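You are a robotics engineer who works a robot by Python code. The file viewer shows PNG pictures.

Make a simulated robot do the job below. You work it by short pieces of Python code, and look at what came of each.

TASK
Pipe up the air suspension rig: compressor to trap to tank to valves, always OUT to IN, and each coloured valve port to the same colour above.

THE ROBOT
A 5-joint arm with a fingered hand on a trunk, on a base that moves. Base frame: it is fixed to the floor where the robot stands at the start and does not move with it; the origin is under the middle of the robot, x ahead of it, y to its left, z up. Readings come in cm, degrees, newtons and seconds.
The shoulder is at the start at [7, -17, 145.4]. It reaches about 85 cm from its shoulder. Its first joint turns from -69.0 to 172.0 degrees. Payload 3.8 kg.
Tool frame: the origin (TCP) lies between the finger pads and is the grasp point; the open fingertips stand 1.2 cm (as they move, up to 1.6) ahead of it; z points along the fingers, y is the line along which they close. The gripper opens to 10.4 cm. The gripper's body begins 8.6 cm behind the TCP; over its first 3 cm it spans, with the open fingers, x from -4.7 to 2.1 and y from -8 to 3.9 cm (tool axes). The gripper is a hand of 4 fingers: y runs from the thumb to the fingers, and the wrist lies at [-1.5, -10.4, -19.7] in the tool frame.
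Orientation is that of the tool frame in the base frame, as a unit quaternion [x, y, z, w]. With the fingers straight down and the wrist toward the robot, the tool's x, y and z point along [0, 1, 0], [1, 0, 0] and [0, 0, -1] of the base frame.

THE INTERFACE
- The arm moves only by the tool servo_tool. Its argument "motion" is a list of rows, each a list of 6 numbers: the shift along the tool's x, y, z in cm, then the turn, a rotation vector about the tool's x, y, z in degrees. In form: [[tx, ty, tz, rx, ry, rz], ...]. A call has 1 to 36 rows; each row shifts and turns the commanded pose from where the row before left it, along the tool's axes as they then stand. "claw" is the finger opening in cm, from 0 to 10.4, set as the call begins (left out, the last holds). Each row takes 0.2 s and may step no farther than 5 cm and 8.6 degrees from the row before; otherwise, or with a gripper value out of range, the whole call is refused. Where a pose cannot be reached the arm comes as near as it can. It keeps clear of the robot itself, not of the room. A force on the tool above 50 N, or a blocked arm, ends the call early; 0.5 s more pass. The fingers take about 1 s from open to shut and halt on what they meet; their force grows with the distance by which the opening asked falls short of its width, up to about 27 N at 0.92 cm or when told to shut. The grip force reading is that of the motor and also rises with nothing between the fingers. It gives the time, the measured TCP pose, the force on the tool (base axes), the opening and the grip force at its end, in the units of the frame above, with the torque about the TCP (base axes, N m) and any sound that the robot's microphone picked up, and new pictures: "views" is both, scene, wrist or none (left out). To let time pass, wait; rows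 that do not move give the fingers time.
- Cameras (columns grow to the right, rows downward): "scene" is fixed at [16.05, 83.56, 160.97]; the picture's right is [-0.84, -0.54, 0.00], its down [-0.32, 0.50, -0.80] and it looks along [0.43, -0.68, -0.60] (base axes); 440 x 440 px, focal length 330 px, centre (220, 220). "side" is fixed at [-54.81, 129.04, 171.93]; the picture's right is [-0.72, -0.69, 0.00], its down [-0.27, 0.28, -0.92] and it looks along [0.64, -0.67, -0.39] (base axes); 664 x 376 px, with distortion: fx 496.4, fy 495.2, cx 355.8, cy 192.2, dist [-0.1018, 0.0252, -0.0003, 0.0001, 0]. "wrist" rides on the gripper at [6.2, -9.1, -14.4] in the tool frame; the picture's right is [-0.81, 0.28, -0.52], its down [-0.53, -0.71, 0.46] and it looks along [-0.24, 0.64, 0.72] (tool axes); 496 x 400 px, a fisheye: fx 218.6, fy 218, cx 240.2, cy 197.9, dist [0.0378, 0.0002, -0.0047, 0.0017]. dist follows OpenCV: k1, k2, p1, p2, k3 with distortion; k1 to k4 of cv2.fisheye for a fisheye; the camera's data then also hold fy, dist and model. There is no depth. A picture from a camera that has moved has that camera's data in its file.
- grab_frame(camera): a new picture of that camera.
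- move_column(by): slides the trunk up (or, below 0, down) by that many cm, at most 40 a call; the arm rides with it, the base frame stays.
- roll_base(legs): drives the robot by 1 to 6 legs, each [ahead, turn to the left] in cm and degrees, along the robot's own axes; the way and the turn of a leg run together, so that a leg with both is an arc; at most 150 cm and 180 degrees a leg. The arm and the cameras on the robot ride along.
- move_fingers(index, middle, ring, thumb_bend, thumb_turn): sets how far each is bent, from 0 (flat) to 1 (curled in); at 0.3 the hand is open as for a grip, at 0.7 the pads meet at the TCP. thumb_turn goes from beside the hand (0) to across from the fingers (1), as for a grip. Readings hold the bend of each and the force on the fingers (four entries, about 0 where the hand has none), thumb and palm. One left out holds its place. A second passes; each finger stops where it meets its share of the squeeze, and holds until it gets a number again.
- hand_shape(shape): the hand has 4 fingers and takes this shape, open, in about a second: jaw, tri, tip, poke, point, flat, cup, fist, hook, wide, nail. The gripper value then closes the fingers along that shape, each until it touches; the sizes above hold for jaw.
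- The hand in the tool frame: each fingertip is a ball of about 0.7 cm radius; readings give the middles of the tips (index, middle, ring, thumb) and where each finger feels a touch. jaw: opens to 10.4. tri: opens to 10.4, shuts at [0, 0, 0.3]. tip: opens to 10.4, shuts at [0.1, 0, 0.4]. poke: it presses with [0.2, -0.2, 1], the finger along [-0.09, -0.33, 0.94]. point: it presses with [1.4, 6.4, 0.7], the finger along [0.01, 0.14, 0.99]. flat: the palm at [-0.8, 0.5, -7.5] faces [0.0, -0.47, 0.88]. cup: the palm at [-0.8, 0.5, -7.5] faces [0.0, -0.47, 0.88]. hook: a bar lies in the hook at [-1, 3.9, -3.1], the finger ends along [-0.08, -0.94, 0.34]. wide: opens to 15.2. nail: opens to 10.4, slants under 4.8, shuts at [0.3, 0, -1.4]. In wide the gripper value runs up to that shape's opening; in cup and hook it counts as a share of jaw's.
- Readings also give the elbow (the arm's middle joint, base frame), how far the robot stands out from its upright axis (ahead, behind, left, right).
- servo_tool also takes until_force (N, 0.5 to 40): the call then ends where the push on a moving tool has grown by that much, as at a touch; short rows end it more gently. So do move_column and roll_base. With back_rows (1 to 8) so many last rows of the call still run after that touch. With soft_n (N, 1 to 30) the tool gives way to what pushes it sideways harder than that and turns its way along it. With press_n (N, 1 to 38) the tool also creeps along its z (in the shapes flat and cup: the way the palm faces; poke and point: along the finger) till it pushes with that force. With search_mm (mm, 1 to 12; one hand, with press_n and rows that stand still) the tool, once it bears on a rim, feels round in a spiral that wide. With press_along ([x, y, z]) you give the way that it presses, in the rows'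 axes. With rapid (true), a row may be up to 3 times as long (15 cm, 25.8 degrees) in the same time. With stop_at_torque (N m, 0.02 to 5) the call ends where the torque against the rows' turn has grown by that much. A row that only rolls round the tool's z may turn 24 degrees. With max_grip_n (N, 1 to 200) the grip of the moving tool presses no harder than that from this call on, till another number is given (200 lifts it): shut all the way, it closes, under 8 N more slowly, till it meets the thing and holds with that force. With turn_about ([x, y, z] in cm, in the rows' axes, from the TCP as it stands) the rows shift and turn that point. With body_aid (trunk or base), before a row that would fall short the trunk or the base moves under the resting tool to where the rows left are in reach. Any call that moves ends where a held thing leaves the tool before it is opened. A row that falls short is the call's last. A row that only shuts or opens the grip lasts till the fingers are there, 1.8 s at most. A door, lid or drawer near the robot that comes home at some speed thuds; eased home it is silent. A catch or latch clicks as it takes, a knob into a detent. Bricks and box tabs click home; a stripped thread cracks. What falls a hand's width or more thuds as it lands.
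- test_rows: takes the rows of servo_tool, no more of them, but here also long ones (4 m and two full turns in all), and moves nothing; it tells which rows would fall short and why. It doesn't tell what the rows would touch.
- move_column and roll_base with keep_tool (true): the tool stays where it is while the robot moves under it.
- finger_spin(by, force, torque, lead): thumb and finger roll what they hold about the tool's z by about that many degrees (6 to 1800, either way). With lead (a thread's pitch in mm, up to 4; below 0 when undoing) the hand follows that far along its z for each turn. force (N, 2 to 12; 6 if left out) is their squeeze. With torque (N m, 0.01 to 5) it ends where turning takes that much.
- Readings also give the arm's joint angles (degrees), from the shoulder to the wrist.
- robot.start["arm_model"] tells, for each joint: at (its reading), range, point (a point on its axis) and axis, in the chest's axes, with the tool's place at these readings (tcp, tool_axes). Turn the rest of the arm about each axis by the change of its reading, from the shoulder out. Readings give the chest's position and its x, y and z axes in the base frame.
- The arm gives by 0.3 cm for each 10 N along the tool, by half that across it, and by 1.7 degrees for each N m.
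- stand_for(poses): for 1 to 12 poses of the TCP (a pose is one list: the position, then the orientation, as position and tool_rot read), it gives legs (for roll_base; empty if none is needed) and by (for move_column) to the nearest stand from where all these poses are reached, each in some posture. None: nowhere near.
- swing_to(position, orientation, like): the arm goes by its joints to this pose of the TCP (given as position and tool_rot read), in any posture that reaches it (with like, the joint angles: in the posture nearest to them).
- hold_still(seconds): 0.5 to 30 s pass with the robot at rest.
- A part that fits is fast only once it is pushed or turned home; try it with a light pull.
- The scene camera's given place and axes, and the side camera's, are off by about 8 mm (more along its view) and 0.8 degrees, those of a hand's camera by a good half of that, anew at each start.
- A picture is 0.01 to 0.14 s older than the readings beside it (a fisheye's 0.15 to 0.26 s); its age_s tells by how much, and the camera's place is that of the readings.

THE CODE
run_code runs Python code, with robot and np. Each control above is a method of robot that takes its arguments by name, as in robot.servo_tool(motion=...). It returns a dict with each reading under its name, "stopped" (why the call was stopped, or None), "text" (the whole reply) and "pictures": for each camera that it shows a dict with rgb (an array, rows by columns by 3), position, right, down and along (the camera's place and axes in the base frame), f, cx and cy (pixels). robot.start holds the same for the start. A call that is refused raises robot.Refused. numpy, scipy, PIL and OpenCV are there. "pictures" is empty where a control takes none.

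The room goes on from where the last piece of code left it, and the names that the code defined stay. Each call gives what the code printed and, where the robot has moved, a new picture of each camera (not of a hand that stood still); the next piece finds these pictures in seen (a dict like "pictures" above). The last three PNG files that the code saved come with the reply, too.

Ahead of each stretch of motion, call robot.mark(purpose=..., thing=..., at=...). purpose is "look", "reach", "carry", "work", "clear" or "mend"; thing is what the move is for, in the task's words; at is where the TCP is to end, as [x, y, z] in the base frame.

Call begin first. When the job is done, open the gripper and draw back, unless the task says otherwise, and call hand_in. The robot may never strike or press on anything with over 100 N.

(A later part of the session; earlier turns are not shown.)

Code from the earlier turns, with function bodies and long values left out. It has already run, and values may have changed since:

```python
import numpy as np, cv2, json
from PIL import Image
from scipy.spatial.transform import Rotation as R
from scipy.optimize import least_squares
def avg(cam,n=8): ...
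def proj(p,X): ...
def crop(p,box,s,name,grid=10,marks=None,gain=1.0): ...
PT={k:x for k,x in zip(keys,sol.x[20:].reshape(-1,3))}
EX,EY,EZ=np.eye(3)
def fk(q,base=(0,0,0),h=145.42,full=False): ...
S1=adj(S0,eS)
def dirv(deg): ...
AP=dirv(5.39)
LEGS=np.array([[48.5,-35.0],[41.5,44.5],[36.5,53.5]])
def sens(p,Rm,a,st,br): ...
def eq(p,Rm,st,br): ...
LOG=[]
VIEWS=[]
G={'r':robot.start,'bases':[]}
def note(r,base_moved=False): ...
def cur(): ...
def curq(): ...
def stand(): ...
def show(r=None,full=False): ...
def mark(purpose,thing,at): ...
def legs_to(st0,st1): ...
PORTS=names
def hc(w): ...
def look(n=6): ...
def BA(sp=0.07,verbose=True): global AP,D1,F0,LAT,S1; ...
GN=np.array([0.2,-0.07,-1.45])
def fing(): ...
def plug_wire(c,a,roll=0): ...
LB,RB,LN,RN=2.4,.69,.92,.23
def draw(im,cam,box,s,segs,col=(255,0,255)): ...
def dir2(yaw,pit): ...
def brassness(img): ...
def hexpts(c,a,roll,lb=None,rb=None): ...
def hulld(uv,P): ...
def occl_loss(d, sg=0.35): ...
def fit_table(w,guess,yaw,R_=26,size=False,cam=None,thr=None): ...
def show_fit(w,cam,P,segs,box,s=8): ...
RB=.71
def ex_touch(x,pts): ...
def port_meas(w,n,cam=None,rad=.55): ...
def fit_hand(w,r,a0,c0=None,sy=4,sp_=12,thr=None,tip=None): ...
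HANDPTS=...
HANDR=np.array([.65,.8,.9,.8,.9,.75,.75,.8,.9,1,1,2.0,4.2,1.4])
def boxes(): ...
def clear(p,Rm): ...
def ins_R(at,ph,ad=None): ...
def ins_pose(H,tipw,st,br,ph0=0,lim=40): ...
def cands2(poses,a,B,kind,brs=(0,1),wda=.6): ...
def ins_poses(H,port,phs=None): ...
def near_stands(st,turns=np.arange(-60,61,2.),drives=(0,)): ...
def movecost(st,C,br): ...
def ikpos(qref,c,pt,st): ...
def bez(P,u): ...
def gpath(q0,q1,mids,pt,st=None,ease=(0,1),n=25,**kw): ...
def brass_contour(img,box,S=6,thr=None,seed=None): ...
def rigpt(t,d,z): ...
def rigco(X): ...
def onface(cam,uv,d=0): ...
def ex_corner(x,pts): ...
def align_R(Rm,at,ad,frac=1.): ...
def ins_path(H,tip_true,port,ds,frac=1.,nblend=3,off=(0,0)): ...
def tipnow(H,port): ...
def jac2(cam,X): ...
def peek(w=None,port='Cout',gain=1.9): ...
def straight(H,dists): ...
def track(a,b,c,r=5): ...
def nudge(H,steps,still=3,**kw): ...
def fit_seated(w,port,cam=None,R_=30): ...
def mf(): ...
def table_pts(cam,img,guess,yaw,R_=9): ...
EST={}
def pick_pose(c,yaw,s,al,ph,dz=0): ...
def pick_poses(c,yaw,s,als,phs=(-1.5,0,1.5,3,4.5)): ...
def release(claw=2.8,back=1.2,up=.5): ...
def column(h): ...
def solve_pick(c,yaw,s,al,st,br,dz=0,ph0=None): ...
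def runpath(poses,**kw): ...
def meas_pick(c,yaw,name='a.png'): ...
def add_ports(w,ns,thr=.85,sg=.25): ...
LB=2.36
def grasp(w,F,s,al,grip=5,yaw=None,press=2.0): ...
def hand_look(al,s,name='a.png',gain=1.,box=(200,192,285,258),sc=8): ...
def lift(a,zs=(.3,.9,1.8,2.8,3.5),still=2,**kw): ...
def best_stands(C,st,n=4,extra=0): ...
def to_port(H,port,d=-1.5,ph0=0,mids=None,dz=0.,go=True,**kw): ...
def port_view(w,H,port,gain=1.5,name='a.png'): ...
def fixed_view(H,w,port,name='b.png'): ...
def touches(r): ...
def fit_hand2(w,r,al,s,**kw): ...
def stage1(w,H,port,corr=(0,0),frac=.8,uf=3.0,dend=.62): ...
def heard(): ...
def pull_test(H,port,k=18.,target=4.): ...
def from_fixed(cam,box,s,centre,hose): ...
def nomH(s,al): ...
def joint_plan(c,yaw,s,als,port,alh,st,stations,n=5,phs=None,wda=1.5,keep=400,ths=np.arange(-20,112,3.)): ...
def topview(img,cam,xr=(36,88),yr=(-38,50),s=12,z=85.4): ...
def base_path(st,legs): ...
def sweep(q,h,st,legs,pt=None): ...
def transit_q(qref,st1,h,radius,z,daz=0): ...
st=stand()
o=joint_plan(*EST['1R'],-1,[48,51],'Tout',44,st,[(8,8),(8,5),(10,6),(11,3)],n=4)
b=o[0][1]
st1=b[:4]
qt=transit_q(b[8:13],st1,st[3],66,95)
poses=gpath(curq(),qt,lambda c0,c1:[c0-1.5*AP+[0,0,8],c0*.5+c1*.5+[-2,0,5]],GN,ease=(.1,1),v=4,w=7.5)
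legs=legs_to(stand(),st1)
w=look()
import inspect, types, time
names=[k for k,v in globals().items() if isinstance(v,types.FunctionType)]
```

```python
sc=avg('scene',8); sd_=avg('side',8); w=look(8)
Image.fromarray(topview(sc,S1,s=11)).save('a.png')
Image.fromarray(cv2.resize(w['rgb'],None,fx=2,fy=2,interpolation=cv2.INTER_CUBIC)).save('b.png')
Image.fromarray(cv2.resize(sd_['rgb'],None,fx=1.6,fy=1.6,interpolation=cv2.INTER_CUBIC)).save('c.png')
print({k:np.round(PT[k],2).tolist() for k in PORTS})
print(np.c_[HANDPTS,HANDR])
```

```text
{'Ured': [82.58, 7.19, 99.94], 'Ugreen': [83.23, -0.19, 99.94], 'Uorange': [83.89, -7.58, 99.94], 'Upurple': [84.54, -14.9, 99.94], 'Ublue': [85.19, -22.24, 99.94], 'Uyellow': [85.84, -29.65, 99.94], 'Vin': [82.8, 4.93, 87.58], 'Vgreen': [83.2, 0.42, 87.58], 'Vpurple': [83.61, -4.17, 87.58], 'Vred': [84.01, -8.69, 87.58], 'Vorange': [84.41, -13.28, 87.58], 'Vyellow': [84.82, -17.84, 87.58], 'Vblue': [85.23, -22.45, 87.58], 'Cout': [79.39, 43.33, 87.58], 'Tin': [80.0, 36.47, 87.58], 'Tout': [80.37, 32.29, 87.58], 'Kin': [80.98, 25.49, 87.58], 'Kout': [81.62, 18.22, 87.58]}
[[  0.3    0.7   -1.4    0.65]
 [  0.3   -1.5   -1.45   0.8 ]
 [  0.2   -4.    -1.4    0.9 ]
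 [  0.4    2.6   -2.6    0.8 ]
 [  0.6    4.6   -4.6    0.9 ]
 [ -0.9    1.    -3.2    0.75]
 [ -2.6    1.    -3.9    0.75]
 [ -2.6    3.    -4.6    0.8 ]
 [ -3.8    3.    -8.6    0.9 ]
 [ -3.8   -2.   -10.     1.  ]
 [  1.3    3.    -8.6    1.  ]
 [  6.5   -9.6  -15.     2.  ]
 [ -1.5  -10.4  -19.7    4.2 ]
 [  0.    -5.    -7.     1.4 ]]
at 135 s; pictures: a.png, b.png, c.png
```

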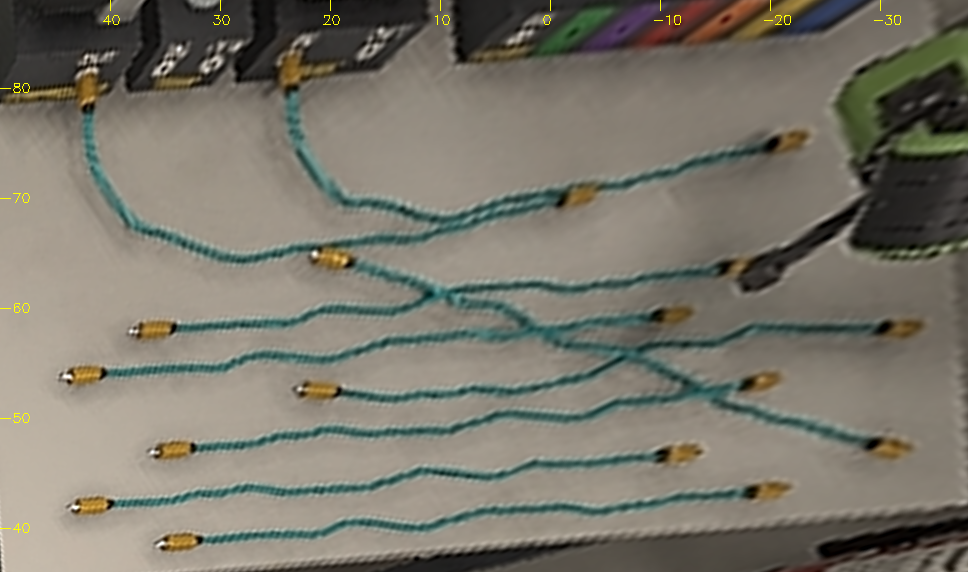

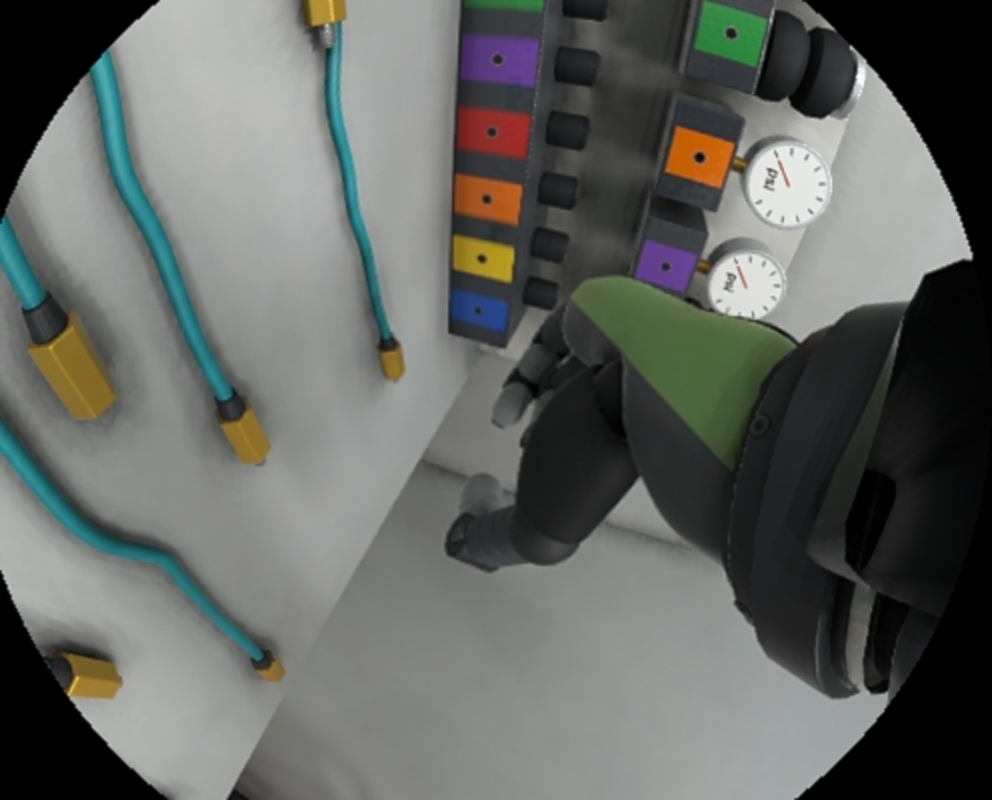

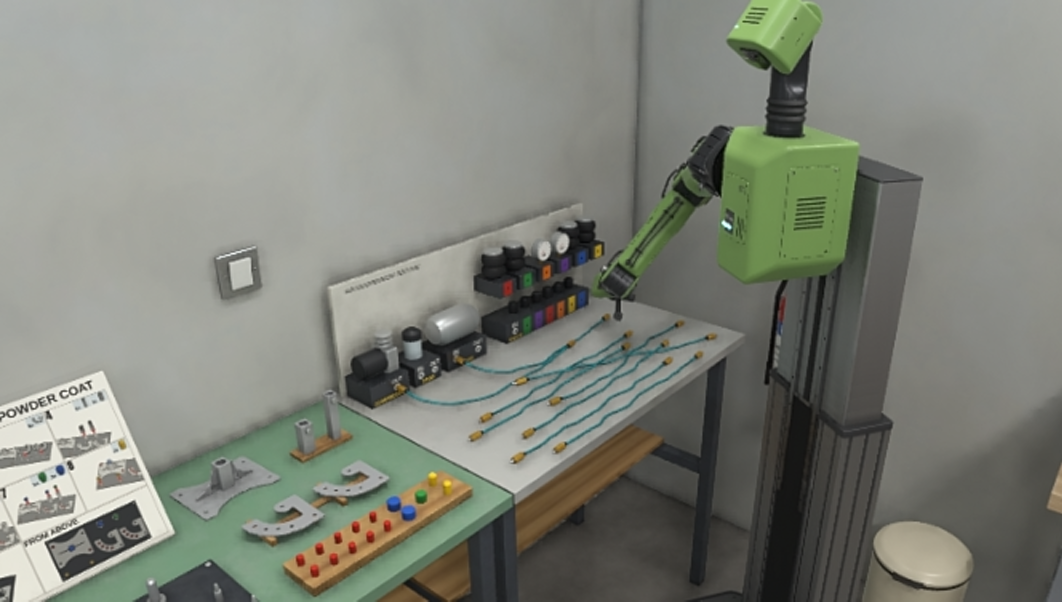

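```python
add_ports(w,['Vgreen','Vpurple','Vred','Vorange','Vyellow','Vblue','Ugreen','Uorange','Upurple']); print()
BA()
for k in ['1R','3R','4R','6R']:
    F=fit_table(w,EST[k][0],EST[k][1]); print(k,F['c'],round(F['yaw'],1),round(F['inl'],2),F['c']-EST[k][0])
st=stand(); c,yaw=EST['1R']
for al in (40,45,48,50,52,55):
    for h in (134,135,135.5,136,137):
        s2=np.r_[st[:3],h]; p,Rm,ph=solve_pick(c,yaw,-1,al,s2,0)
        if ph is not None: print(al,h,round(ph,1),eq(p,Rm,s2,0)[1],np.round(clear(p,Rm),2))
```

```text
+ Vpurple 0.99 [-0.03 -0.05]; + Vred 0.98 [ 0.05 -0.05]; + Vorange 0.96 [ 0.05 -0.05]; + Vyellow 0.96 [ 0.07 -0.07]; + Vblue 0.96 [ 0.05 -0.07]; + Ugreen 0.99 [-0.    0.03]; + Uorange 0.98 [-0.05  0.  ]; + Upurple 0.98 [-0.  0.]; 
rms 0.42 eW [ 0.    0.43 -1.05 -0.05 -0.    0.11] sd [0.06 0.06 0.07 0.1  0.09 0.06] 
rig [ 5.03 -1.04 -1.06 87.56 99.95 85.68] sd [0.07 0.07 0.07 0.06 0.06 0.06] 
t [  2.07  -5.34 -12.7  -20.07 -27.47 -34.91  -0.2   -4.73  -9.32 -13.91 -18.5  -23.08 -27.69  38.35  31.47  27.27  20.44  13.14] dv rms [0.04 0.05 0.05]
1R [ 74.86 -21.    85.71] -75.8 0.54 [-0.02  0.43  0.  ]
3R [ 63.66 -16.92  85.71] -84.4 0.76 [-0.02  0.    0.01]
4R [ 59.24 -10.87  85.71] -86.8 0.57 [-0.   -0.11 -0.02]
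6R [ 58.1  -32.36  85.71] -83.4 0.39 [ 0.02 -0.78  0.02]
40 134 1.1 [-60.02  70.61  80.54 -48.52  90.46] [ 5.05 -0.16]
40 135 0.3 [-55.79  67.43  78.3  -47.49  85.01] [ 5.02 -0.1 ]
40 135.5 -0.1 [-53.87  66.    77.14 -46.97  82.55] [ 5.01 -0.07]
40 136 -0.5 [-52.04  64.67  75.96 -46.44  80.23] [ 4.99 -0.04]
40 137 -1.4 [-48.59  62.2   73.51 -45.36  75.92] [4.96 0.01]
45 134 0.2 [-54.93  67.47  80.2  -53.66  81.27] [ 5.04 -0.09]
45 135 -1.0 [-51.31  64.82  77.88 -52.48  76.46] [ 5.   -0.01]
45 135.5 -1.6 [-49.6   63.6   76.68 -51.89  74.22] [4.98 0.03]
45 136 -2.1 [-47.94  62.43  75.45 -51.3   72.08] [4.97 0.04]
45 137 -3.2 [-44.76  60.24  72.91 -50.11  68.02] [4.93 0.06]
48 134 -0.9 [-52.03  65.8   79.72 -56.35  75.69] [ 5.02 -0.01]
48 135 -2.3 [-48.65  63.38  77.35 -55.12  71.12] [4.98 0.04]
48 135.5 -3.0 [-47.03  62.24  76.13 -54.5   68.97] [4.96 0.06]
48 136 -3.6 [-45.45  61.15  74.87 -53.89  66.9 ] [4.94 0.05]
48 137 -4.9 [-42.38  59.09  72.26 -52.66  62.94] [4.91 0.04]
50 134 -1.9 [-50.15  64.75  79.3  -58.    71.9 ] [5.   0.03]
50 135 -3.4 [-46.88  62.46  76.9  -56.74  67.46] [4.96 0.06]
50 135.5 -4.1 [-45.31  61.37  75.65 -56.12  65.35] [4.94 0.05]
50 136 -4.8 [-43.77  60.33  74.37 -55.49  63.31] [4.93 0.04]
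50 137 -6.2 [-40.77  58.34  71.72 -54.24  59.4 ] [4.9  0.02]
52 134 -3.1 [-48.29  63.76  78.8  -59.54  68.04] [4.98 0.06]
52 135 -4.7 [-45.13  61.57  76.36 -58.27  63.7 ] [4.95 0.04]
52 135.5 -5.5 [-43.6   60.53  75.09 -57.63  61.63] [4.93 0.03]
52 136 -6.2 [-42.09  59.53  73.79 -57.    59.61] [4.92 0.02]
52 137 -7.7 [-39.14  57.61  71.07 -55.73  55.73] [ 4.89 -0.  ]
55 134 -5.3 [-45.56  62.36  77.91 -61.66  62.1 ] [4.96 0.03]
55 135 -7.0 [-42.52  60.3   75.4  -60.37  57.86] [4.93 0.01]
55 135.5 -7.8 [-41.03  59.32  74.09 -59.72  55.83] [ 4.92 -0.  ]
55 136 -8.7 [-39.56  58.36  72.75 -59.08  53.84] [ 4.91 -0.02]
55 137 -10.3 [-36.65  56.54  69.94 -57.78  49.97] [ 4.89 -0.04]
at 135 s; pictures: none, as the robot has not moved
```

```python
c,yaw=EST['1R']; c=c+[0,.15,0]; yaw=-76.8; s=-1; al=48
st=stand(); s2=np.r_[st[:3],135.3]
p1,R1,ph=solve_pick(c,yaw,s,al,s2,0,dz=1.6); q1=eq(p1,R1,s2,0)[1]; print(ph,q1, clear(*fk(curq(),st[:3],135.3)))
mark('reach','free end of the tank IN hose',p1)
column(135.3)
st=stand(); p1,R1,ph=solve_pick(c,yaw,s,al,st,0,dz=1.6); q1=eq(p1,R1,st,0)[1]
poses=gpath(curq(),q1,lambda c0,c1:[c1+[0,0,2.5]-1*dirv(yaw)],GN); poses+=[poses[-1]]*2
runpath(poses); show(); fing()
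w,F=meas_pick(c,yaw)
```

```text
-0.9171259594845659 [-53.38  66.8   80.64 -56.38  76.88] (10.842153787156905, 3.704451957540556)
rows 7 clear [5.02 1.63] every row is in reach
t 137.5 stop None p [ 75.38 -21.95  86.63] F [0.2, 1.2, -0.9] T [-0.02, -0.02, 0.02] w 2.8 gf 0.0 q [-52.5  66.2  79.9 -55.8  75.9] st [  8.02   4.93  61.16 135.57] fkerr [ 0.16  0.1  -0.04] [ 0.06  0.1  -0.05]
   > mean force: [-0.26, 0.14, -0.5]
   > joints allow a turn about the tool's z of: [0.0, 0.0]
ff [0.0, 0.0, 0.0, 0.0, 0.0, 0.0] tips [[0.18, 2.03, -1.41], [-0.95, -0.35, -4.76], [-2.5, -0.69, -5.51], [0.24, -2.21, -1.53]] bend [0.71, 0.93, 0.95, 0.5, 1.0]
plug [ 74.97 -21.27  85.71] moved [0.09 0.02 0.  ] yaw -77.3 inl 0.73
at 138 s; pictures: scene, wrist, side, a.png
```

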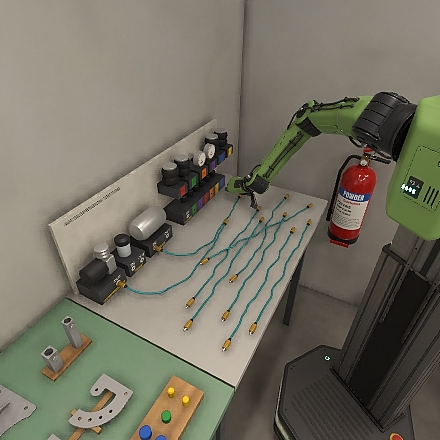

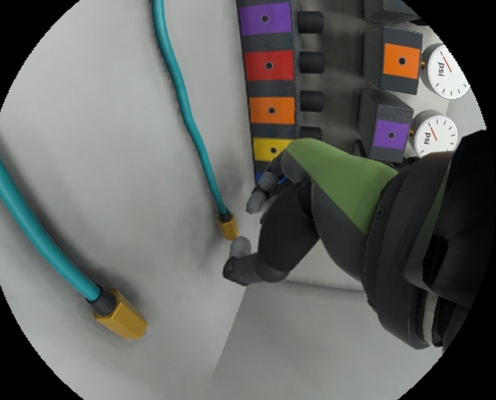

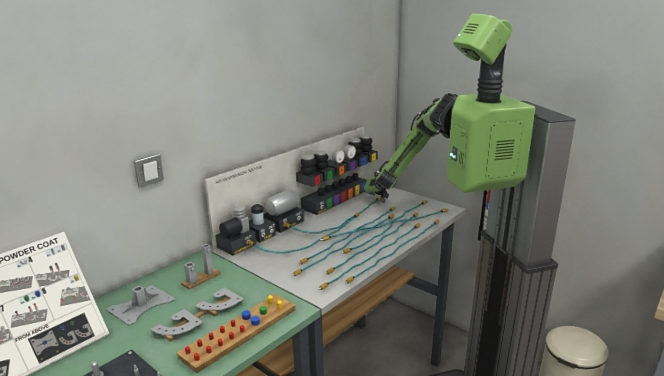

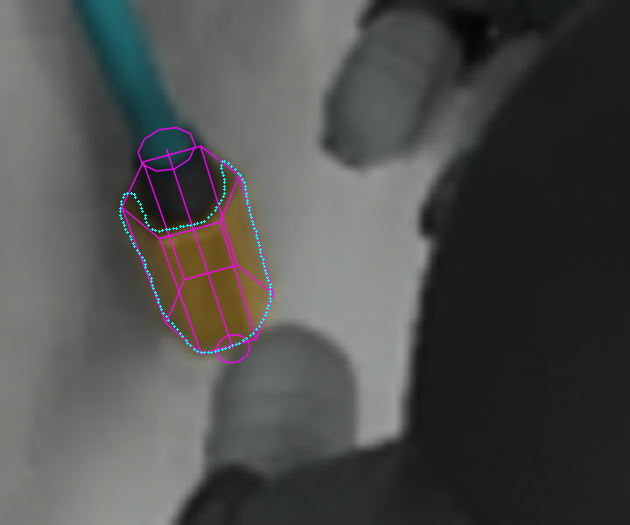

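```python
mark('reach','free end of the tank IN hose',pick_pose(F['c'],F['yaw'],s,al,-2)[0])
a=grasp(w,F,s,al,grip=5)
mark('carry','tank IN hose end to trap OUT',cur()[0]+[0,0,3.5])
lift(a); show(); fing(); print(touches(G['r']))
w,H=hand_look(al,s)
```

```text
grasp angles [48. -3.  0.] shift [-0.08  0.03 -1.54]
t 139.4 stop None p [ 75.09 -21.98  85.07] F [-0.1, -0.2, 2.4] T [0.03, -0.03, 0.02] w 2.8 gf 0.0 q [-46.9  62.3  76.3 -54.6  68.7] st [  8.01   4.93  61.17 135.57] fkerr [-0.07  0.   -0.09] [-0.05  0.04 -0.03]
   > mean force: [0.43, -0.68, 1.92]
   > touch: [[0.56, 1.72, -0.68], -, -, -]
   > joints allow a turn about the tool's z of: [0.0, 0.0]
t 141.5 stop None p [ 75.01 -21.99  85.11] F [-0.2, 0.5, 2.3] T [0.01, 0.03, 0.02] w 1.02 gf 5.2 q [-46.8  62.2  76.5 -55.1  68.4] st [  8.01   4.93  61.17 135.57] fkerr [-0.05 -0.03 -0.07] [-0.01  0.   -0.05]
   > mean force: [-0.72, 0.21, 3.13]
   > touch: [[0.16, 0.63, -1.0], -, -, [0.22, -0.91, -0.87]]
   > joints allow a turn about the tool's z of: [0.0, 0.0]
ff [5.3, 0.0, 0.1, 0.0, 6.3, 0.0] tips [[0.3, 1.13, -1.3], [-0.83, -0.26, -5.54], [-2.52, -0.67, -6.28], [0.24, -1.37, -1.62]] bend [0.74, 0.99, 1.0, 0.5, 1.0]
t 143.0 stop stopped in row 6: the held thing left the tool; the commanded pose is now the measured one p [ 75.38 -21.98  88.03] F [0.4, -0.3, 0.3] T [-0.01, -0.01, -0.01] w 0.01 gf 0.0 q [-57.1  69.7  82.8 -58.2  82.2] st [  8.01   4.92  61.17 135.48] fkerr [ 0.08  0.15 -0.01] [ 0.26 -0.01  0.02]
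   > joints allow a turn about the tool's z of: [0.0, 0.0]
   > stopped in row 6: the held thing left the tool; the commanded pose is now the measured one
ff [0.1, 0.0, 0.0, 0.0, 0.0, 0.0] tips [[0.36, 0.38, -1.28], [-0.8, -0.39, -4.72], [-2.45, -0.75, -5.55], [0.18, -0.89, -1.53]] bend [0.76, 0.93, 0.95, 0.5, 1.0]
[None, None, None, None]
in hand: al 15.0 yaw 2.9 c [ 2.32 -0.65 -1.31] tip [ 0.29 -0.55 -0.77] cost 38
at 143 s; pictures: scene, wrist, side, a.png
```

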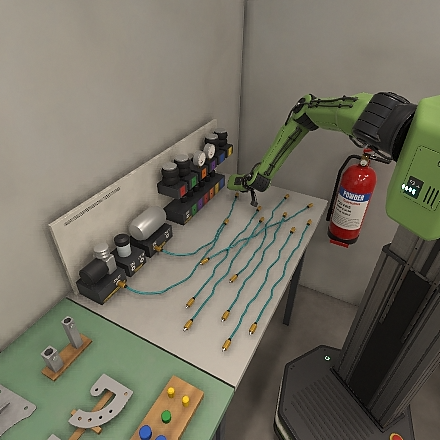

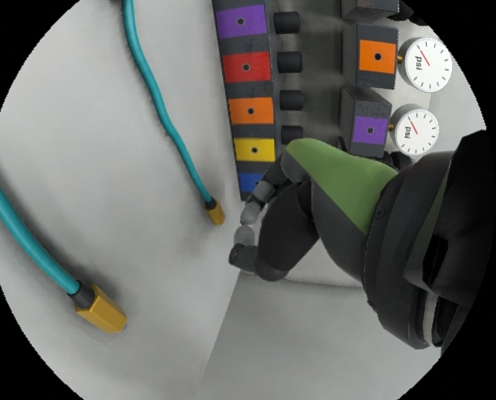

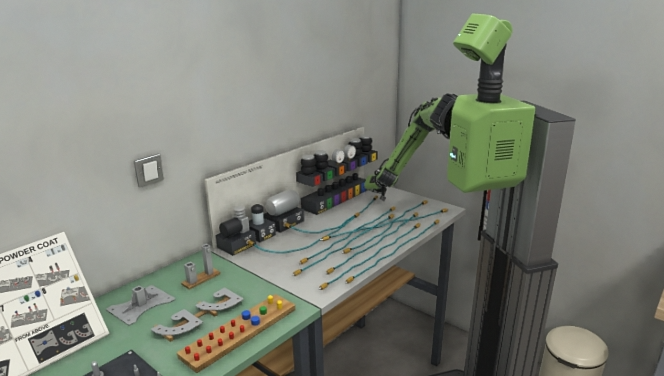

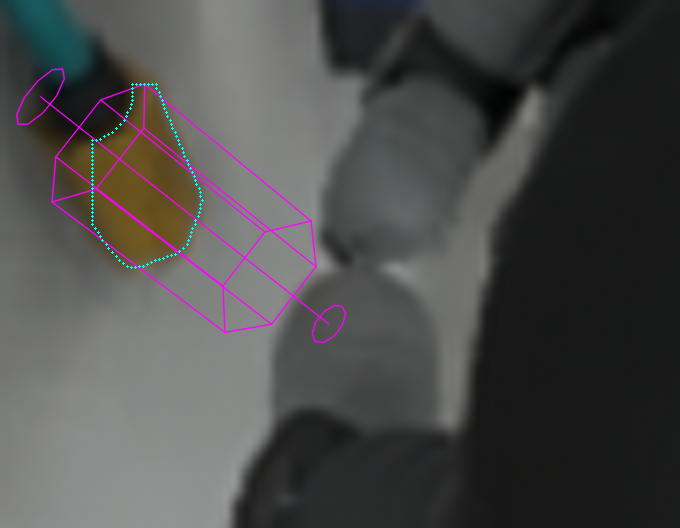

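```python
w=look(8); F=fit_table(w,F['c'],F['yaw']); print(F['c'],F['yaw'],F['inl'])
for r in LOG:
    if 'fingertips' not in r: continue
    t=touches(r)
    if any(x is not None for x in t):
        tp=np.array(r['fingertips']); Rm=R.from_quat(r['tool_rot']).as_matrix(); dn=Rm.T@(-EZ)
        f=lambda i: None if t[i] is None else np.round(np.array(t[i])-tp[i],2).tolist()
        print('%.1f'%r['time_s'],r['shape'],'z%.2f'%r['position'][2],'dn',np.round(dn,2).tolist(),'w',r['grip_width'],'gf',r['grasp_force'],'I',tp[0].tolist(),f(0),'T',tp[3].tolist(),f(3),'D%.2f'%np.linalg.norm(tp[0]-tp[3]), 'M' if t[1] else '', 'R' if t[2] else '')
```

```text
[ 75.63 -20.37  85.71] -70.9335342895579 0.5
13.2 tip z86.28 dn [-0.54, 0.02, 0.84] w 3.87 gf 0.0 I [0.05, 2.55, 0.41] [-0.63, 0.15, 0.7] T [0.02, -2.77, 0.31] None D5.32  
14.1 tip z86.40 dn [-0.54, 0.03, 0.84] w 4.28 gf 0.0 I [-0.02, 2.95, 0.39] [-0.52, 0.19, 0.73] T [0.02, -2.77, 0.31] None D5.72  
16.2 tip z86.35 dn [-0.54, 0.04, 0.84] w 0.97 gf 5.0 I [0.05, 0.87, 0.27] [-0.06, -0.27, 0.16] T [0.07, -1.15, 0.21] [-0.03, 0.46, 0.13] D2.02  
17.5 tip z86.32 dn [-0.54, 0.04, 0.84] w 0.75 gf 5.0 I [0.13, 0.68, 0.29] [0.0, -0.2, 0.0] T [0.1, -0.9, 0.28] [-0.04, 0.27, 0.02] D1.58  
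20.3 tip z86.15 dn [-0.44, -0.0, 0.9] w 2.37 gf 0.1 I [0.02, 1.85, 0.39] [-0.46, 0.02, 0.69] T [0.11, -1.98, 0.3] [-0.57, -0.02, 0.75] D3.83  
21.2 tip z86.32 dn [-0.44, -0.01, 0.9] w 0.32 gf 5.1 I [0.04, 0.86, 0.53] [-0.03, -0.5, 0.17] T [0.1, -1.57, 0.42] [-0.4, -0.05, 0.61] D2.43  
22.3 tip z86.38 dn [-0.44, -0.01, 0.9] w 0.37 gf 5.2 I [0.16, 0.79, 0.53] [-0.19, -0.33, 0.25] T [0.09, -1.54, 0.46] [-0.07, 0.52, 0.13] D2.33  
29.5 nail z84.46 dn [-0.47, -0.01, 0.89] w 2.53 gf 0.2 I [0.22, 1.99, -1.49] None T [0.2, -2.08, -1.39] [-0.43, -0.18, 0.55] D4.07 M 
30.9 nail z84.43 dn [-0.47, -0.01, 0.89] w 1.15 gf 2.9 I [0.41, 0.72, -1.45] [-0.04, -0.53, 0.12] T [0.3, -1.9, -1.55] [-0.22, 0.63, 0.19] D2.62  
32.6 nail z86.89 dn [-0.47, -0.0, 0.88] w 0.59 gf 7.0 I [0.38, 0.76, -1.26] [-0.11, -0.51, 0.31] T [0.22, -1.49, -1.46] [0.27, 0.42, 0.49] D2.26  
37.0 nail z90.04 dn [-0.18, 0.1, 0.98] w 0.62 gf 6.6 I [0.38, 0.76, -1.26] [-0.29, -0.42, 0.34] T [0.22, -1.49, -1.46] [0.18, 0.58, 0.46] D2.26  
38.1 nail z86.19 dn [-0.19, 0.09, 0.98] w 0.62 gf 7.0 I [0.38, 0.76, -1.26] [-0.3, -0.49, 0.38] T [0.22, -1.49, -1.46] [0.23, 0.5, 0.45] D2.26  
41.1 nail z86.23 dn [-0.11, 0.11, 0.99] w 0.57 gf 9.0 I [0.38, 0.73, -1.25] [-0.22, -0.43, 0.44] T [0.16, -1.51, -1.51] [-0.09, 0.5, 0.53] D2.27  
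58.1 nail z86.26 dn [-0.11, 0.12, 0.99] w 0.59 gf 6.5 I [0.34, 0.76, -1.32] [-0.06, -0.41, 0.42] T [0.34, -1.6, -1.53] [-0.01, 0.62, 0.62] D2.37  
60.8 nail z86.62 dn [-0.13, 0.12, 0.98] w 0.41 gf 10.7 I [0.53, 0.67, -1.22] [-0.07, -0.28, 0.28] T [0.33, -1.42, -1.52] [0.26, 0.54, 0.62] D2.12  
62.5 nail z86.64 dn [-0.13, 0.13, 0.98] w 0.42 gf 15.2 I [0.27, 0.75, -1.23] [-0.06, -0.37, 0.27] T [0.33, -1.42, -1.52] [-0.21, 0.62, 0.61] D2.19  
65.3 nail z86.58 dn [-0.12, 0.13, 0.98] w 0.42 gf 14.8 I [0.27, 0.75, -1.23] [-0.08, -0.27, 0.33] T [0.33, -1.42, -1.52] [-0.18, 0.61, 0.63] D2.19  
66.4 nail z86.62 dn [-0.12, 0.13, 0.98] w 0.4 gf 15.0 I [0.27, 0.75, -1.23] [-0.12, -0.29, 0.3] T [0.33, -1.42, -1.52] [-0.09, 0.62, 0.66] D2.19  
69.1 nail z86.74 dn [-0.12, 0.13, 0.98] w 0.42 gf 15.1 I [0.27, 0.75, -1.23] [-0.09, -0.34, 0.31] T [0.19, -1.38, -1.48] [-0.01, 0.64, 0.62] D2.15  
73.6 nail z86.70 dn [-0.12, 0.1, 0.99] w 0.61 gf 26.7 I [0.3, 1.03, -1.32] [-0.43, -0.63, 0.56] T [0.38, -1.38, -1.41] [-0.49, 0.46, 0.83] D2.41  
77.0 nail z86.80 dn [-0.12, 0.12, 0.98] w 0.34 gf 27.6 I [0.38, 0.98, -1.19] [-0.41, -0.42, 0.45] T [0.01, -1.13, -1.57] [-0.17, 0.45, 0.64] D2.18  
78.1 nail z86.85 dn [-0.12, 0.12, 0.99] w 0.36 gf 26.6 I [0.38, 0.98, -1.19] [-0.27, -0.3, 0.5] T [0.1, -1.18, -1.54] [-0.31, 0.51, 0.68] D2.21  
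81.1 nail z87.00 dn [-0.12, 0.13, 0.98] w 0.48 gf 27.0 I [0.35, 0.96, -1.23] [-0.42, -0.36, 0.57] T [0.24, -1.17, -1.46] [-0.32, 0.38, 0.67] D2.15  
82.6 nail z86.98 dn [-0.12, 0.12, 0.99] w 0.41 gf 27.5 I [0.38, 0.76, -1.34] [-0.44, -0.35, 0.48] T [0.38, -1.3, -1.4] [-0.28, 0.35, 0.7] D2.06  
96.3 nail z84.60 dn [-0.54, 0.02, 0.84] w 0.73 gf 5.1 I [0.35, 1.03, -1.28] [-0.12, -0.49, 0.14] T [0.32, -1.38, -1.48] [0.0, 0.39, 0.45] D2.42  
97.9 nail z87.91 dn [-0.54, 0.11, 0.83] w 0.71 gf 2.8 I [0.33, 1.02, -1.38] [-0.03, -0.46, 0.44] T [0.32, -1.38, -1.48] [0.02, 0.43, 0.52] D2.40  
101.8 nail z86.45 dn [-0.33, -0.12, 0.94] w 0.71 gf 2.9 I [0.33, 1.02, -1.38] [-0.36, -0.49, 0.46] T [0.11, -1.42, -1.51] [0.38, 0.48, 0.4] D2.45  
104.8 nail z86.70 dn [-0.27, -0.12, 0.95] w 0.71 gf 3.2 I [0.33, 1.02, -1.38] [-0.34, -0.49, 0.52] T [0.31, -1.37, -1.55] [-0.02, 0.6, 0.56] D2.40  
107.5 nail z86.63 dn [-0.27, -0.11, 0.95] w 0.71 gf 2.9 I [0.33, 1.02, -1.38] [-0.17, -0.46, 0.56] T [0.31, -1.37, -1.55] [0.18, 0.52, 0.58] D2.40  
109.0 nail z86.55 dn [-0.28, -0.12, 0.95] w 0.66 gf 6.7 I [0.35, 0.95, -1.34] [-0.37, -0.64, 0.52] T [0.31, -1.37, -1.55] [-0.13, 0.42, 0.62] D2.33  
112.5 nail z86.56 dn [-0.15, -0.11, 0.98] w 0.58 gf 14.0 I [0.48, 0.96, -1.27] [-0.21, -0.41, 0.41] T [0.39, -1.31, -1.46] [-0.18, 0.53, 0.56] D2.28  
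115.1 nail z86.62 dn [-0.15, -0.11, 0.98] w 0.63 gf 7.1 I [0.34, 0.83, -1.29] [-0.21, -0.49, 0.46] T [0.13, -1.41, -1.5] [-0.12, 0.49, 0.61] D2.26  
117.5 nail z86.40 dn [-0.15, -0.11, 0.98] w 0.65 gf 9.3 I [0.34, 0.83, -1.29] [-0.21, -0.43, 0.41] T [0.27, -1.38, -1.45] [-0.06, 0.55, 0.58] D2.22  
118.4 nail z86.39 dn [-0.15, -0.11, 0.98] w 0.58 gf 25.9 I [0.49, 0.91, -1.32] [-0.32, -0.53, 0.38] T [0.27, -1.38, -1.45] [-0.1, 0.48, 0.59] D2.30  
121.5 nail z86.74 dn [-0.15, -0.07, 0.99] w 0.47 gf 27.3 I [0.31, 0.84, -1.32] [-0.25, -0.33, 0.45] T [0.07, -1.29, -1.37] [0.08, 0.39, 0.45] D2.14  
122.9 nail z86.60 dn [-0.15, -0.1, 0.98] w 0.47 gf 27.0 I [0.47, 0.87, -1.3] [-0.24, -0.46, 0.42] T [0.33, -1.34, -1.45] [-0.09, 0.49, 0.51] D2.22  
138.6 nail z85.07 dn [0.74, 0.05, 0.67] w 2.8 gf 0.1 I [0.18, 2.03, -1.41] [0.41, -0.3, 0.74] T [0.24, -2.21, -1.53] None D4.24  
139.4 nail z85.07 dn [0.74, 0.05, 0.67] w 2.8 gf 0.0 I [0.18, 2.03, -1.41] [0.38, -0.31, 0.73] T [0.24, -2.21, -1.53] None D4.24  
141.5 nail z85.11 dn [0.75, 0.05, 0.66] w 1.02 gf 5.2 I [0.3, 1.13, -1.3] [-0.14, -0.5, 0.3] T [0.24, -1.37, -1.62] [-0.02, 0.46, 0.75] D2.52
at 143 s; pictures: none, as the robot has not moved
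```

```python
Image.fromarray(show_fit(w,F['cam'],F['P'],plug_wire(F['c'],dirv(F['yaw'])),(185,180,275,255),7)).save('a.png')
GB=.65
st=stand(); c,yaw=F['c'],-73
for al in (33,35,38):
    for h in (135.5,136,137,138,139,140,141):
        s2=np.r_[st[:3],h]; p,Rm,ph=solve_pick(c,yaw,-1,al,s2,0,ph0=0)
        if ph is not None: print(al,h,round(ph,1),eq(p,Rm,s2,0)[1],np.round(clear(p,Rm),2))
def nomH(s,al):
    a=np.array([s*np.cos(np.radians(al)),0,np.sin(np.radians(al))]); return dict(a=a,tip=np.array([.28,-.25,-1.1 if al>12 else -.95])+a*(LB/2+LN+GB),al=al)
for port in ('Tout','Tin','Vin','Vred'):
    for al in (10,15,20,25):
        H=nomH(-1,al); print(port,al,[ (ph,)+tuple(np.round(clear(PT[port]+.9*AP-ins_R(H['a'],ph)@H['tip'],ins_R(H['a'],ph)),1).tolist()) for ph in (-30,-20,-10,0,10,20)])
```

```text
33 135.5 -1.7 [-59.04  70.35  76.23 -35.82  89.57] [4.36 0.04]
33 136 -1.7 [-56.76  68.57  75.15 -35.54  86.8 ] [4.36 0.04]
33 137 -1.8 [-52.69  65.46  72.87 -34.83  81.89] [4.36 0.04]
33 138 -2.0 [-49.05  62.75  70.47 -33.98  77.56] [4.35 0.05]
33 139 -2.3 [-45.68  60.33  67.92 -33.01  73.63] [4.34 0.06]
33 140 -2.6 [-42.49  58.13  65.21 -31.92  69.99] [4.33 0.07]
33 141 -2.9 [-39.41  56.1   62.33 -30.72  66.56] [4.32 0.07]
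35 135.5 -1.6 [-57.48  69.32  76.6  -38.35  86.63] [4.39 0.03]
35 136 -1.7 [-55.33  67.66  75.49 -38.    83.98] [4.38 0.04]
35 137 -2.0 [-51.42  64.7   73.17 -37.2   79.23] [4.37 0.05]
35 138 -2.3 [-47.89  62.11  70.72 -36.28  74.99] [4.36 0.06]
35 139 -2.7 [-44.6   59.77  68.14 -35.27  71.12] [4.35 0.07]
35 140 -3.2 [-41.46  57.63  65.4  -34.15  67.51] [4.33 0.07]
35 141 -3.6 [-38.41  55.65  62.5  -32.92  64.1 ] [4.31 0.06]
38 135.5 -1.8 [-55.07  67.79  76.93 -41.9   82.03] [4.41 0.04]
38 136 -2.0 [-53.08  66.27  75.78 -41.48  79.55] [4.4  0.05]
38 137 -2.5 [-49.4   63.54  73.41 -40.56  75.01] [4.38 0.06]
38 138 -3.1 [-46.02  61.1   70.91 -39.57  70.9 ] [4.36 0.07]
38 139 -3.7 [-42.83  58.88  68.27 -38.49  67.1 ] [4.34 0.06]
38 140 -4.3 [-39.76  56.83  65.48 -37.33  63.54] [4.32 0.05]
38 141 -4.9 [-36.76  54.93  62.51 -36.07  60.16] [4.3  0.04]
Tout 10 [(-30, -1.2, 1.7), (-20, -0.7, 2.0), (-10, -0.3, 2.2), (0, 0.0, 2.1), (10, -0.6, 1.5), (20, -0.6, 0.8)]
Tout 15 [(-30, -1.0, 1.6), (-20, -0.7, 1.9), (-10, -0.2, 2.0), (0, 0.1, 2.0), (10, 0.2, 1.3), (20, 0.2, 0.7)]
Tout 20 [(-30, -0.6, 1.5), (-20, -0.4, 1.8), (-10, -0.0, 2.0), (0, 0.2, 2.0), (10, 0.4, 1.3), (20, 0.4, 0.7)]
Tout 25 [(-30, -0.3, 1.5), (-20, -0.1, 1.8), (-10, 0.2, 2.0), (0, 0.4, 2.0), (10, 0.6, 1.3), (20, 0.6, 0.7)]
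Tin 10 [(-30, -1.2, 1.7), (-20, -0.7, 2.0), (-10, -0.3, 2.2), (0, 0.0, 2.1), (10, 0.2, 1.5), (20, 0.1, 0.8)]
Tin 15 [(-30, -0.8, 1.6), (-20, -0.7, 1.9), (-10, -0.2, 2.0), (0, 0.1, 2.0), (10, 0.2, 1.3), (20, 0.3, 0.7)]
Tin 20 [(-30, -0.5, 1.5), (-20, -0.4, 1.8), (-10, -0.0, 2.0), (0, 0.2, 2.0), (10, 0.4, 1.3), (20, 0.4, 0.7)]
Tin 25 [(-30, -0.1, 1.5), (-20, -0.1, 1.8), (-10, 0.2, 2.0), (0, 0.4, 2.0), (10, 0.6, 1.3), (20, 0.6, 0.7)]
Vin 10 [(-30, -0.7, 1.7), (-20, -0.6, 2.0), (-10, -0.7, 2.2), (0, -0.6, 2.1), (10, -0.3, 1.5), (20, -0.8, 0.8)]
Vin 15 [(-30, -0.6, 1.6), (-20, -0.6, 1.9), (-10, -0.7, 2.0), (0, -0.6, 2.0), (10, -0.1, 1.3), (20, 0.2, 0.7)]
Vin 20 [(-30, -0.5, 1.5), (-20, -0.2, 1.8), (-10, 0.1, 2.0), (0, 0.1, 2.0), (10, 0.3, 1.3), (20, 0.2, 0.7)]
Vin 25 [(-30, -0.2, 1.5), (-20, 0.0, 1.8), (-10, 0.4, 2.0), (0, 0.6, 2.0), (10, 0.8, 1.3), (20, 0.7, 0.7)]
Vred 10 [(-30, -1.2, 1.7), (-20, -0.6, 2.0), (-10, -0.7, 2.2), (0, -0.6, 2.1), (10, -0.3, 1.5), (20, -0.8, 0.8)]
Vred 15 [(-30, -0.8, 1.6), (-20, -0.6, 1.9), (-10, -0.7, 2.0), (0, -0.6, 2.0), (10, -0.1, 1.3), (20, 0.2, 0.7)]
Vred 20 [(-30, -0.6, 1.5), (-20, -0.2, 1.8), (-10, 0.1, 2.0), (0, 0.1, 2.0), (10, 0.3, 1.3), (20, 0.2, 0.7)]
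Vred 25 [(-30, -0.3, 1.5), (-20, 0.0, 1.8), (-10, 0.4, 2.0), (0, 0.6, 2.0), (10, 0.8, 1.3), (20, 0.7, 0.7)]
at 143 s; pictures: a.png
```

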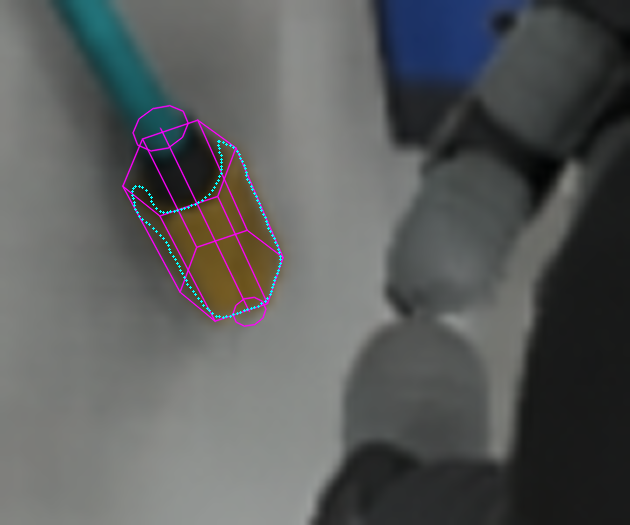

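```python
PH0=-.5
def pick_poses(c,yaw,s,als,phs=(-2,-.5,1,2.5)):
    return [(*pick_pose(c,yaw,s,al,s*ph),al,s*ph,((ph-PH0)/2)**2) for al in als for ph in phs]
yaw=-71.5
for th in (55,58,61.2,64,67,70):
    out=[]
    for h in (135.5,137,138.5,140):
        s2=np.r_[st[:2],th,h]; p,Rm,ph=solve_pick(c,yaw,-1,35,s2,0,ph0=0)
        if ph is not None: out.append((h,round(ph,1),np.round(eq(p,Rm,s2,0)[1]).tolist()))
    print(th,out)
H=nomH(-1,21)
for port in('Tout','Tin'):
  for th in (70,75,80,85,90,95,100):
    out=[]
    for h in (134,137,140,143):
        s2=np.r_[st[:2],th,h]; o=ins_pose(H,PT[port]+.4*AP,s2,0,0)
        if o is not None: out.append((h,round(o[2]),np.round(eq(o[0],o[1],s2,0)[1]).astype(int).tolist(),round(sens(o[0],o[1],AP,s2,0)['a'],1)))
    print(port,th,out)
```

```text
55 [(135.5, -0.8, [-46.0, 66.0, 78.0, -40.0, 71.0]), (137, -1.5, [-41.0, 62.0, 75.0, -39.0, 65.0]), (138.5, -2.2, [-36.0, 59.0, 71.0, -37.0, 60.0]), (140, -3.0, [-32.0, 56.0, 67.0, -36.0, 55.0])]
58 [(135.5, -1.6, [-52.0, 68.0, 77.0, -39.0, 79.0]), (137, -2.1, [-46.0, 64.0, 74.0, -37.0, 72.0]), (138.5, -2.6, [-42.0, 60.0, 70.0, -36.0, 66.0]), (140, -3.3, [-37.0, 57.0, 66.0, -34.0, 61.0])]
61.2 [(135.5, -2.6, [-58.0, 70.0, 76.0, -37.0, 86.0]), (137, -2.8, [-52.0, 65.0, 73.0, -36.0, 79.0]), (138.5, -3.3, [-47.0, 61.0, 69.0, -34.0, 72.0]), (140, -3.8, [-42.0, 58.0, 65.0, -33.0, 67.0])]
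64 [(135.5, -3.7, [-63.0, 71.0, 75.0, -35.0, 92.0]), (137, -3.6, [-57.0, 66.0, 72.0, -34.0, 84.0]), (138.5, -3.9, [-51.0, 62.0, 68.0, -33.0, 77.0]), (140, -4.3, [-46.0, 58.0, 64.0, -31.0, 71.0])]
67 [(135.5, -4.8, [-67.0, 70.0, 74.0, -33.0, 96.0]), (137, -4.5, [-61.0, 66.0, 71.0, -32.0, 88.0]), (138.5, -4.6, [-55.0, 62.0, 67.0, -31.0, 82.0]), (140, -4.9, [-50.0, 58.0, 63.0, -30.0, 76.0])]
70 [(135.5, -6.0, [-71.0, 70.0, 73.0, -31.0, 99.0]), (137, -5.5, [-64.0, 65.0, 69.0, -30.0, 92.0]), (138.5, -5.4, [-58.0, 61.0, 66.0, -29.0, 85.0]), (140, -5.5, [-53.0, 58.0, 61.0, -28.0, 80.0])]
Tout 70 []
Tout 75 []
Tout 80 []
Tout 85 [(134, 24, [-22, 60, 45, 36, 42], 3.6)]
Tout 90 [(134, 6, [-39, 70, 56, 20, 53], 3.7)]
Tout 95 [(134, -6, [-53, 77, 58, 15, 63], 4.8), (137, 6, [-36, 63, 45, 26, 49], 3.6)]
Tout 100 [(134, -15, [-64, 80, 56, 15, 71], 6.3), (137, -3, [-46, 66, 47, 22, 56], 3.7)]
Tin 70 []
Tin 75 []
Tin 80 []
Tin 85 []
Tin 90 [(134, 18, [-25, 62, 47, 29, 46], 3.5)]
Tin 95 [(134, 5, [-40, 70, 53, 20, 56], 3.7)]
Tin 100 [(134, -5, [-52, 74, 53, 17, 65], 4.5), (137, 6, [-35, 63, 40, 27, 51], 4.0)]
at 143 s; pictures: none, as the robot has not moved
```

```python
s=-1; al=35; hy=-76.0
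s2=np.r_[st[:3],137.3]; p1,R1,ph=solve_pick(c,hy,s,al,s2,0,dz=0,ph0=0); print(ph,eq(p1,R1,s2,0)[1])
mark('mend','free end of the tank IN hose',p1)
column(137.3); st=stand()
p1,R1,ph=solve_pick(c,hy,s,al,st,0,dz=1.4,ph0=0); q1=eq(p1,R1,st,0)[1]; print(ph,q1)
poses=gpath(curq(),q1,lambda c0,c1:[c1+[0,0,2.0]],GN,v=1.5,w=4); poses+=[poses[-1]]*2
runpath(poses,claw=2.8); show(); fing()
w,F=meas_pick(c,-72)
```

```text
-0.47619132202166403 [-49.04  63.11  72.58 -39.67  79.26]
0.21526124174388198 [-54.44  67.13  76.06 -41.04  85.89]
rows 8 clear [4.26 1.32] every row is in reach
t 145.7 stop None p [ 75.85 -20.65  86.11] F [-0.1, 0.0, -0.5] T [0.01, 0.04, -0.01] w 2.79 gf 0.0 q [-54.5  67.2  76.2 -40.9  86.2] st [  8.02   4.91  61.17 137.24] fkerr [ 0.08 -0.11 -0.07] [-0.08 -0.07 -0.1 ]
   > mean force: [0.29, 0.24, -0.3]
   > joints allow a turn about the tool's z of: [10.0, -10.0]
ff [0.0, 0.0, 0.1, 0.0, 0.1, 0.0] tips [[0.19, 2.11, -1.41], [-0.97, -0.43, -4.83], [-2.45, -0.74, -5.51], [0.17, -2.18, -1.51]] bend [0.71, 0.93, 0.95, 0.5, 1.0]
plug [ 76.21 -20.68  85.71] moved [ 0.58 -0.31  0.  ] yaw -69.9 inl 0.5
at 146 s; pictures: scene, wrist, side, a.png
```

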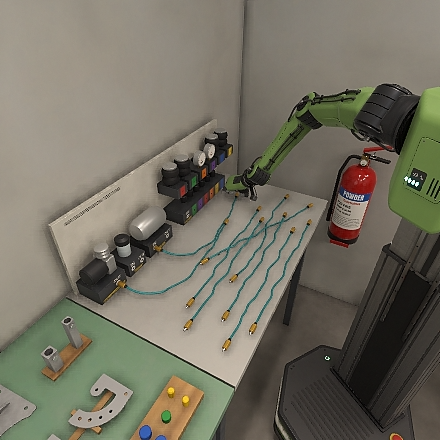

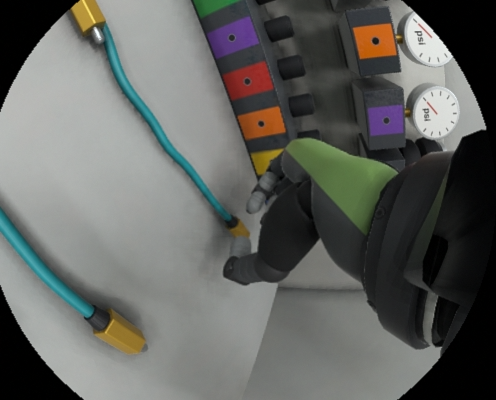

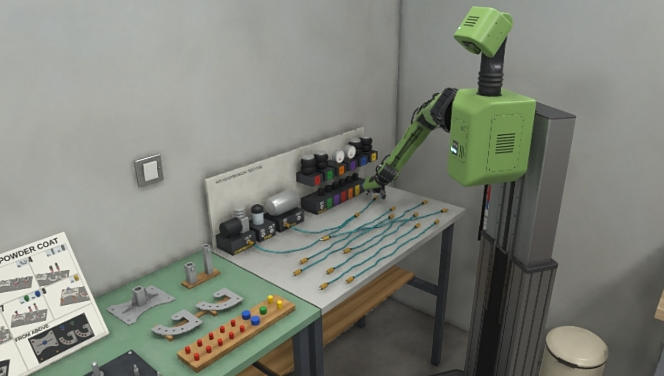

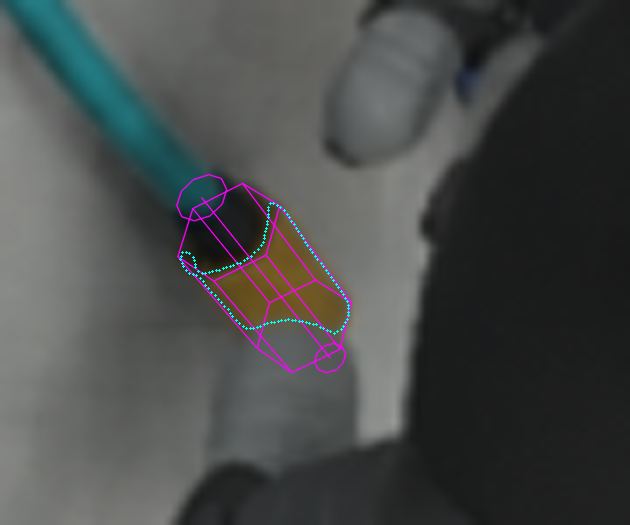

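```python
wa=VIEWS[-2][0]; Fa=fit_table(wa,c,-71)
def joint_fit(vs,c0,yaw0,size=False):
    def f(x):
        return np.concatenate([occl_loss(hulld(proj(cam,hexpts(x[:3],dirv(x[3]),x[4],*(x[5:7] if size else ()))),P)) for cam,P in vs])
    best=min((least_squares(f,np.r_[c0,yaw0,r0_,[LB,RB] if size else []],x_scale=[1,1,1,20,50,1,1][:7 if size else 5]) for r0_ in(-20,0,20,30)),key=lambda s_:s_.cost)
    return best.x,best.cost
for sz in (False,True): print(joint_fit([(Fa['cam'],Fa['P']),(F['cam'],F['P'])],F['c'],-71,sz))
print(Fa['cam']['position'],F['cam']['position'])
x,_=joint_fit([(Fa['cam'],Fa['P']),(F['cam'],F['P'])],F['c'],-71)
ims=[show_fit(v,f_['cam'],f_['P'],plug_wire(x[:3],dirv(x[3]),x[4]),b,7) for v,f_,b in ((wa,Fa,(190,185,260,255)),(w,F,(200,190,270,260)))]
Image.fromarray(np.hstack(ims)).save('a.png')
sc=avg('scene',8); u=proj(S1,x[:3]).astype(int); b2=np.array([u[0]-14,u[1]-12,u[0]+14,u[1]+12]); Image.fromarray(draw(crop(sc,tuple(b2),20,None,grid=0,gain=1.3),S1,b2,20,plug_wire(x[:3],dirv(x[3]),x[4]))).save('b.png')
```

```text
(array([ 76.61, -21.16,  85.35, -71.14,  51.89]), np.float64(480.12827379971657))
(array([ 78.84, -22.94,  83.97, -69.98,   1.12,   3.  ,   0.84]), np.float64(149.55852832888706))
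[62.02 -9.43 93.25] [62.71 -9.81 94.94]
at 146 s; pictures: a.png, b.png
```

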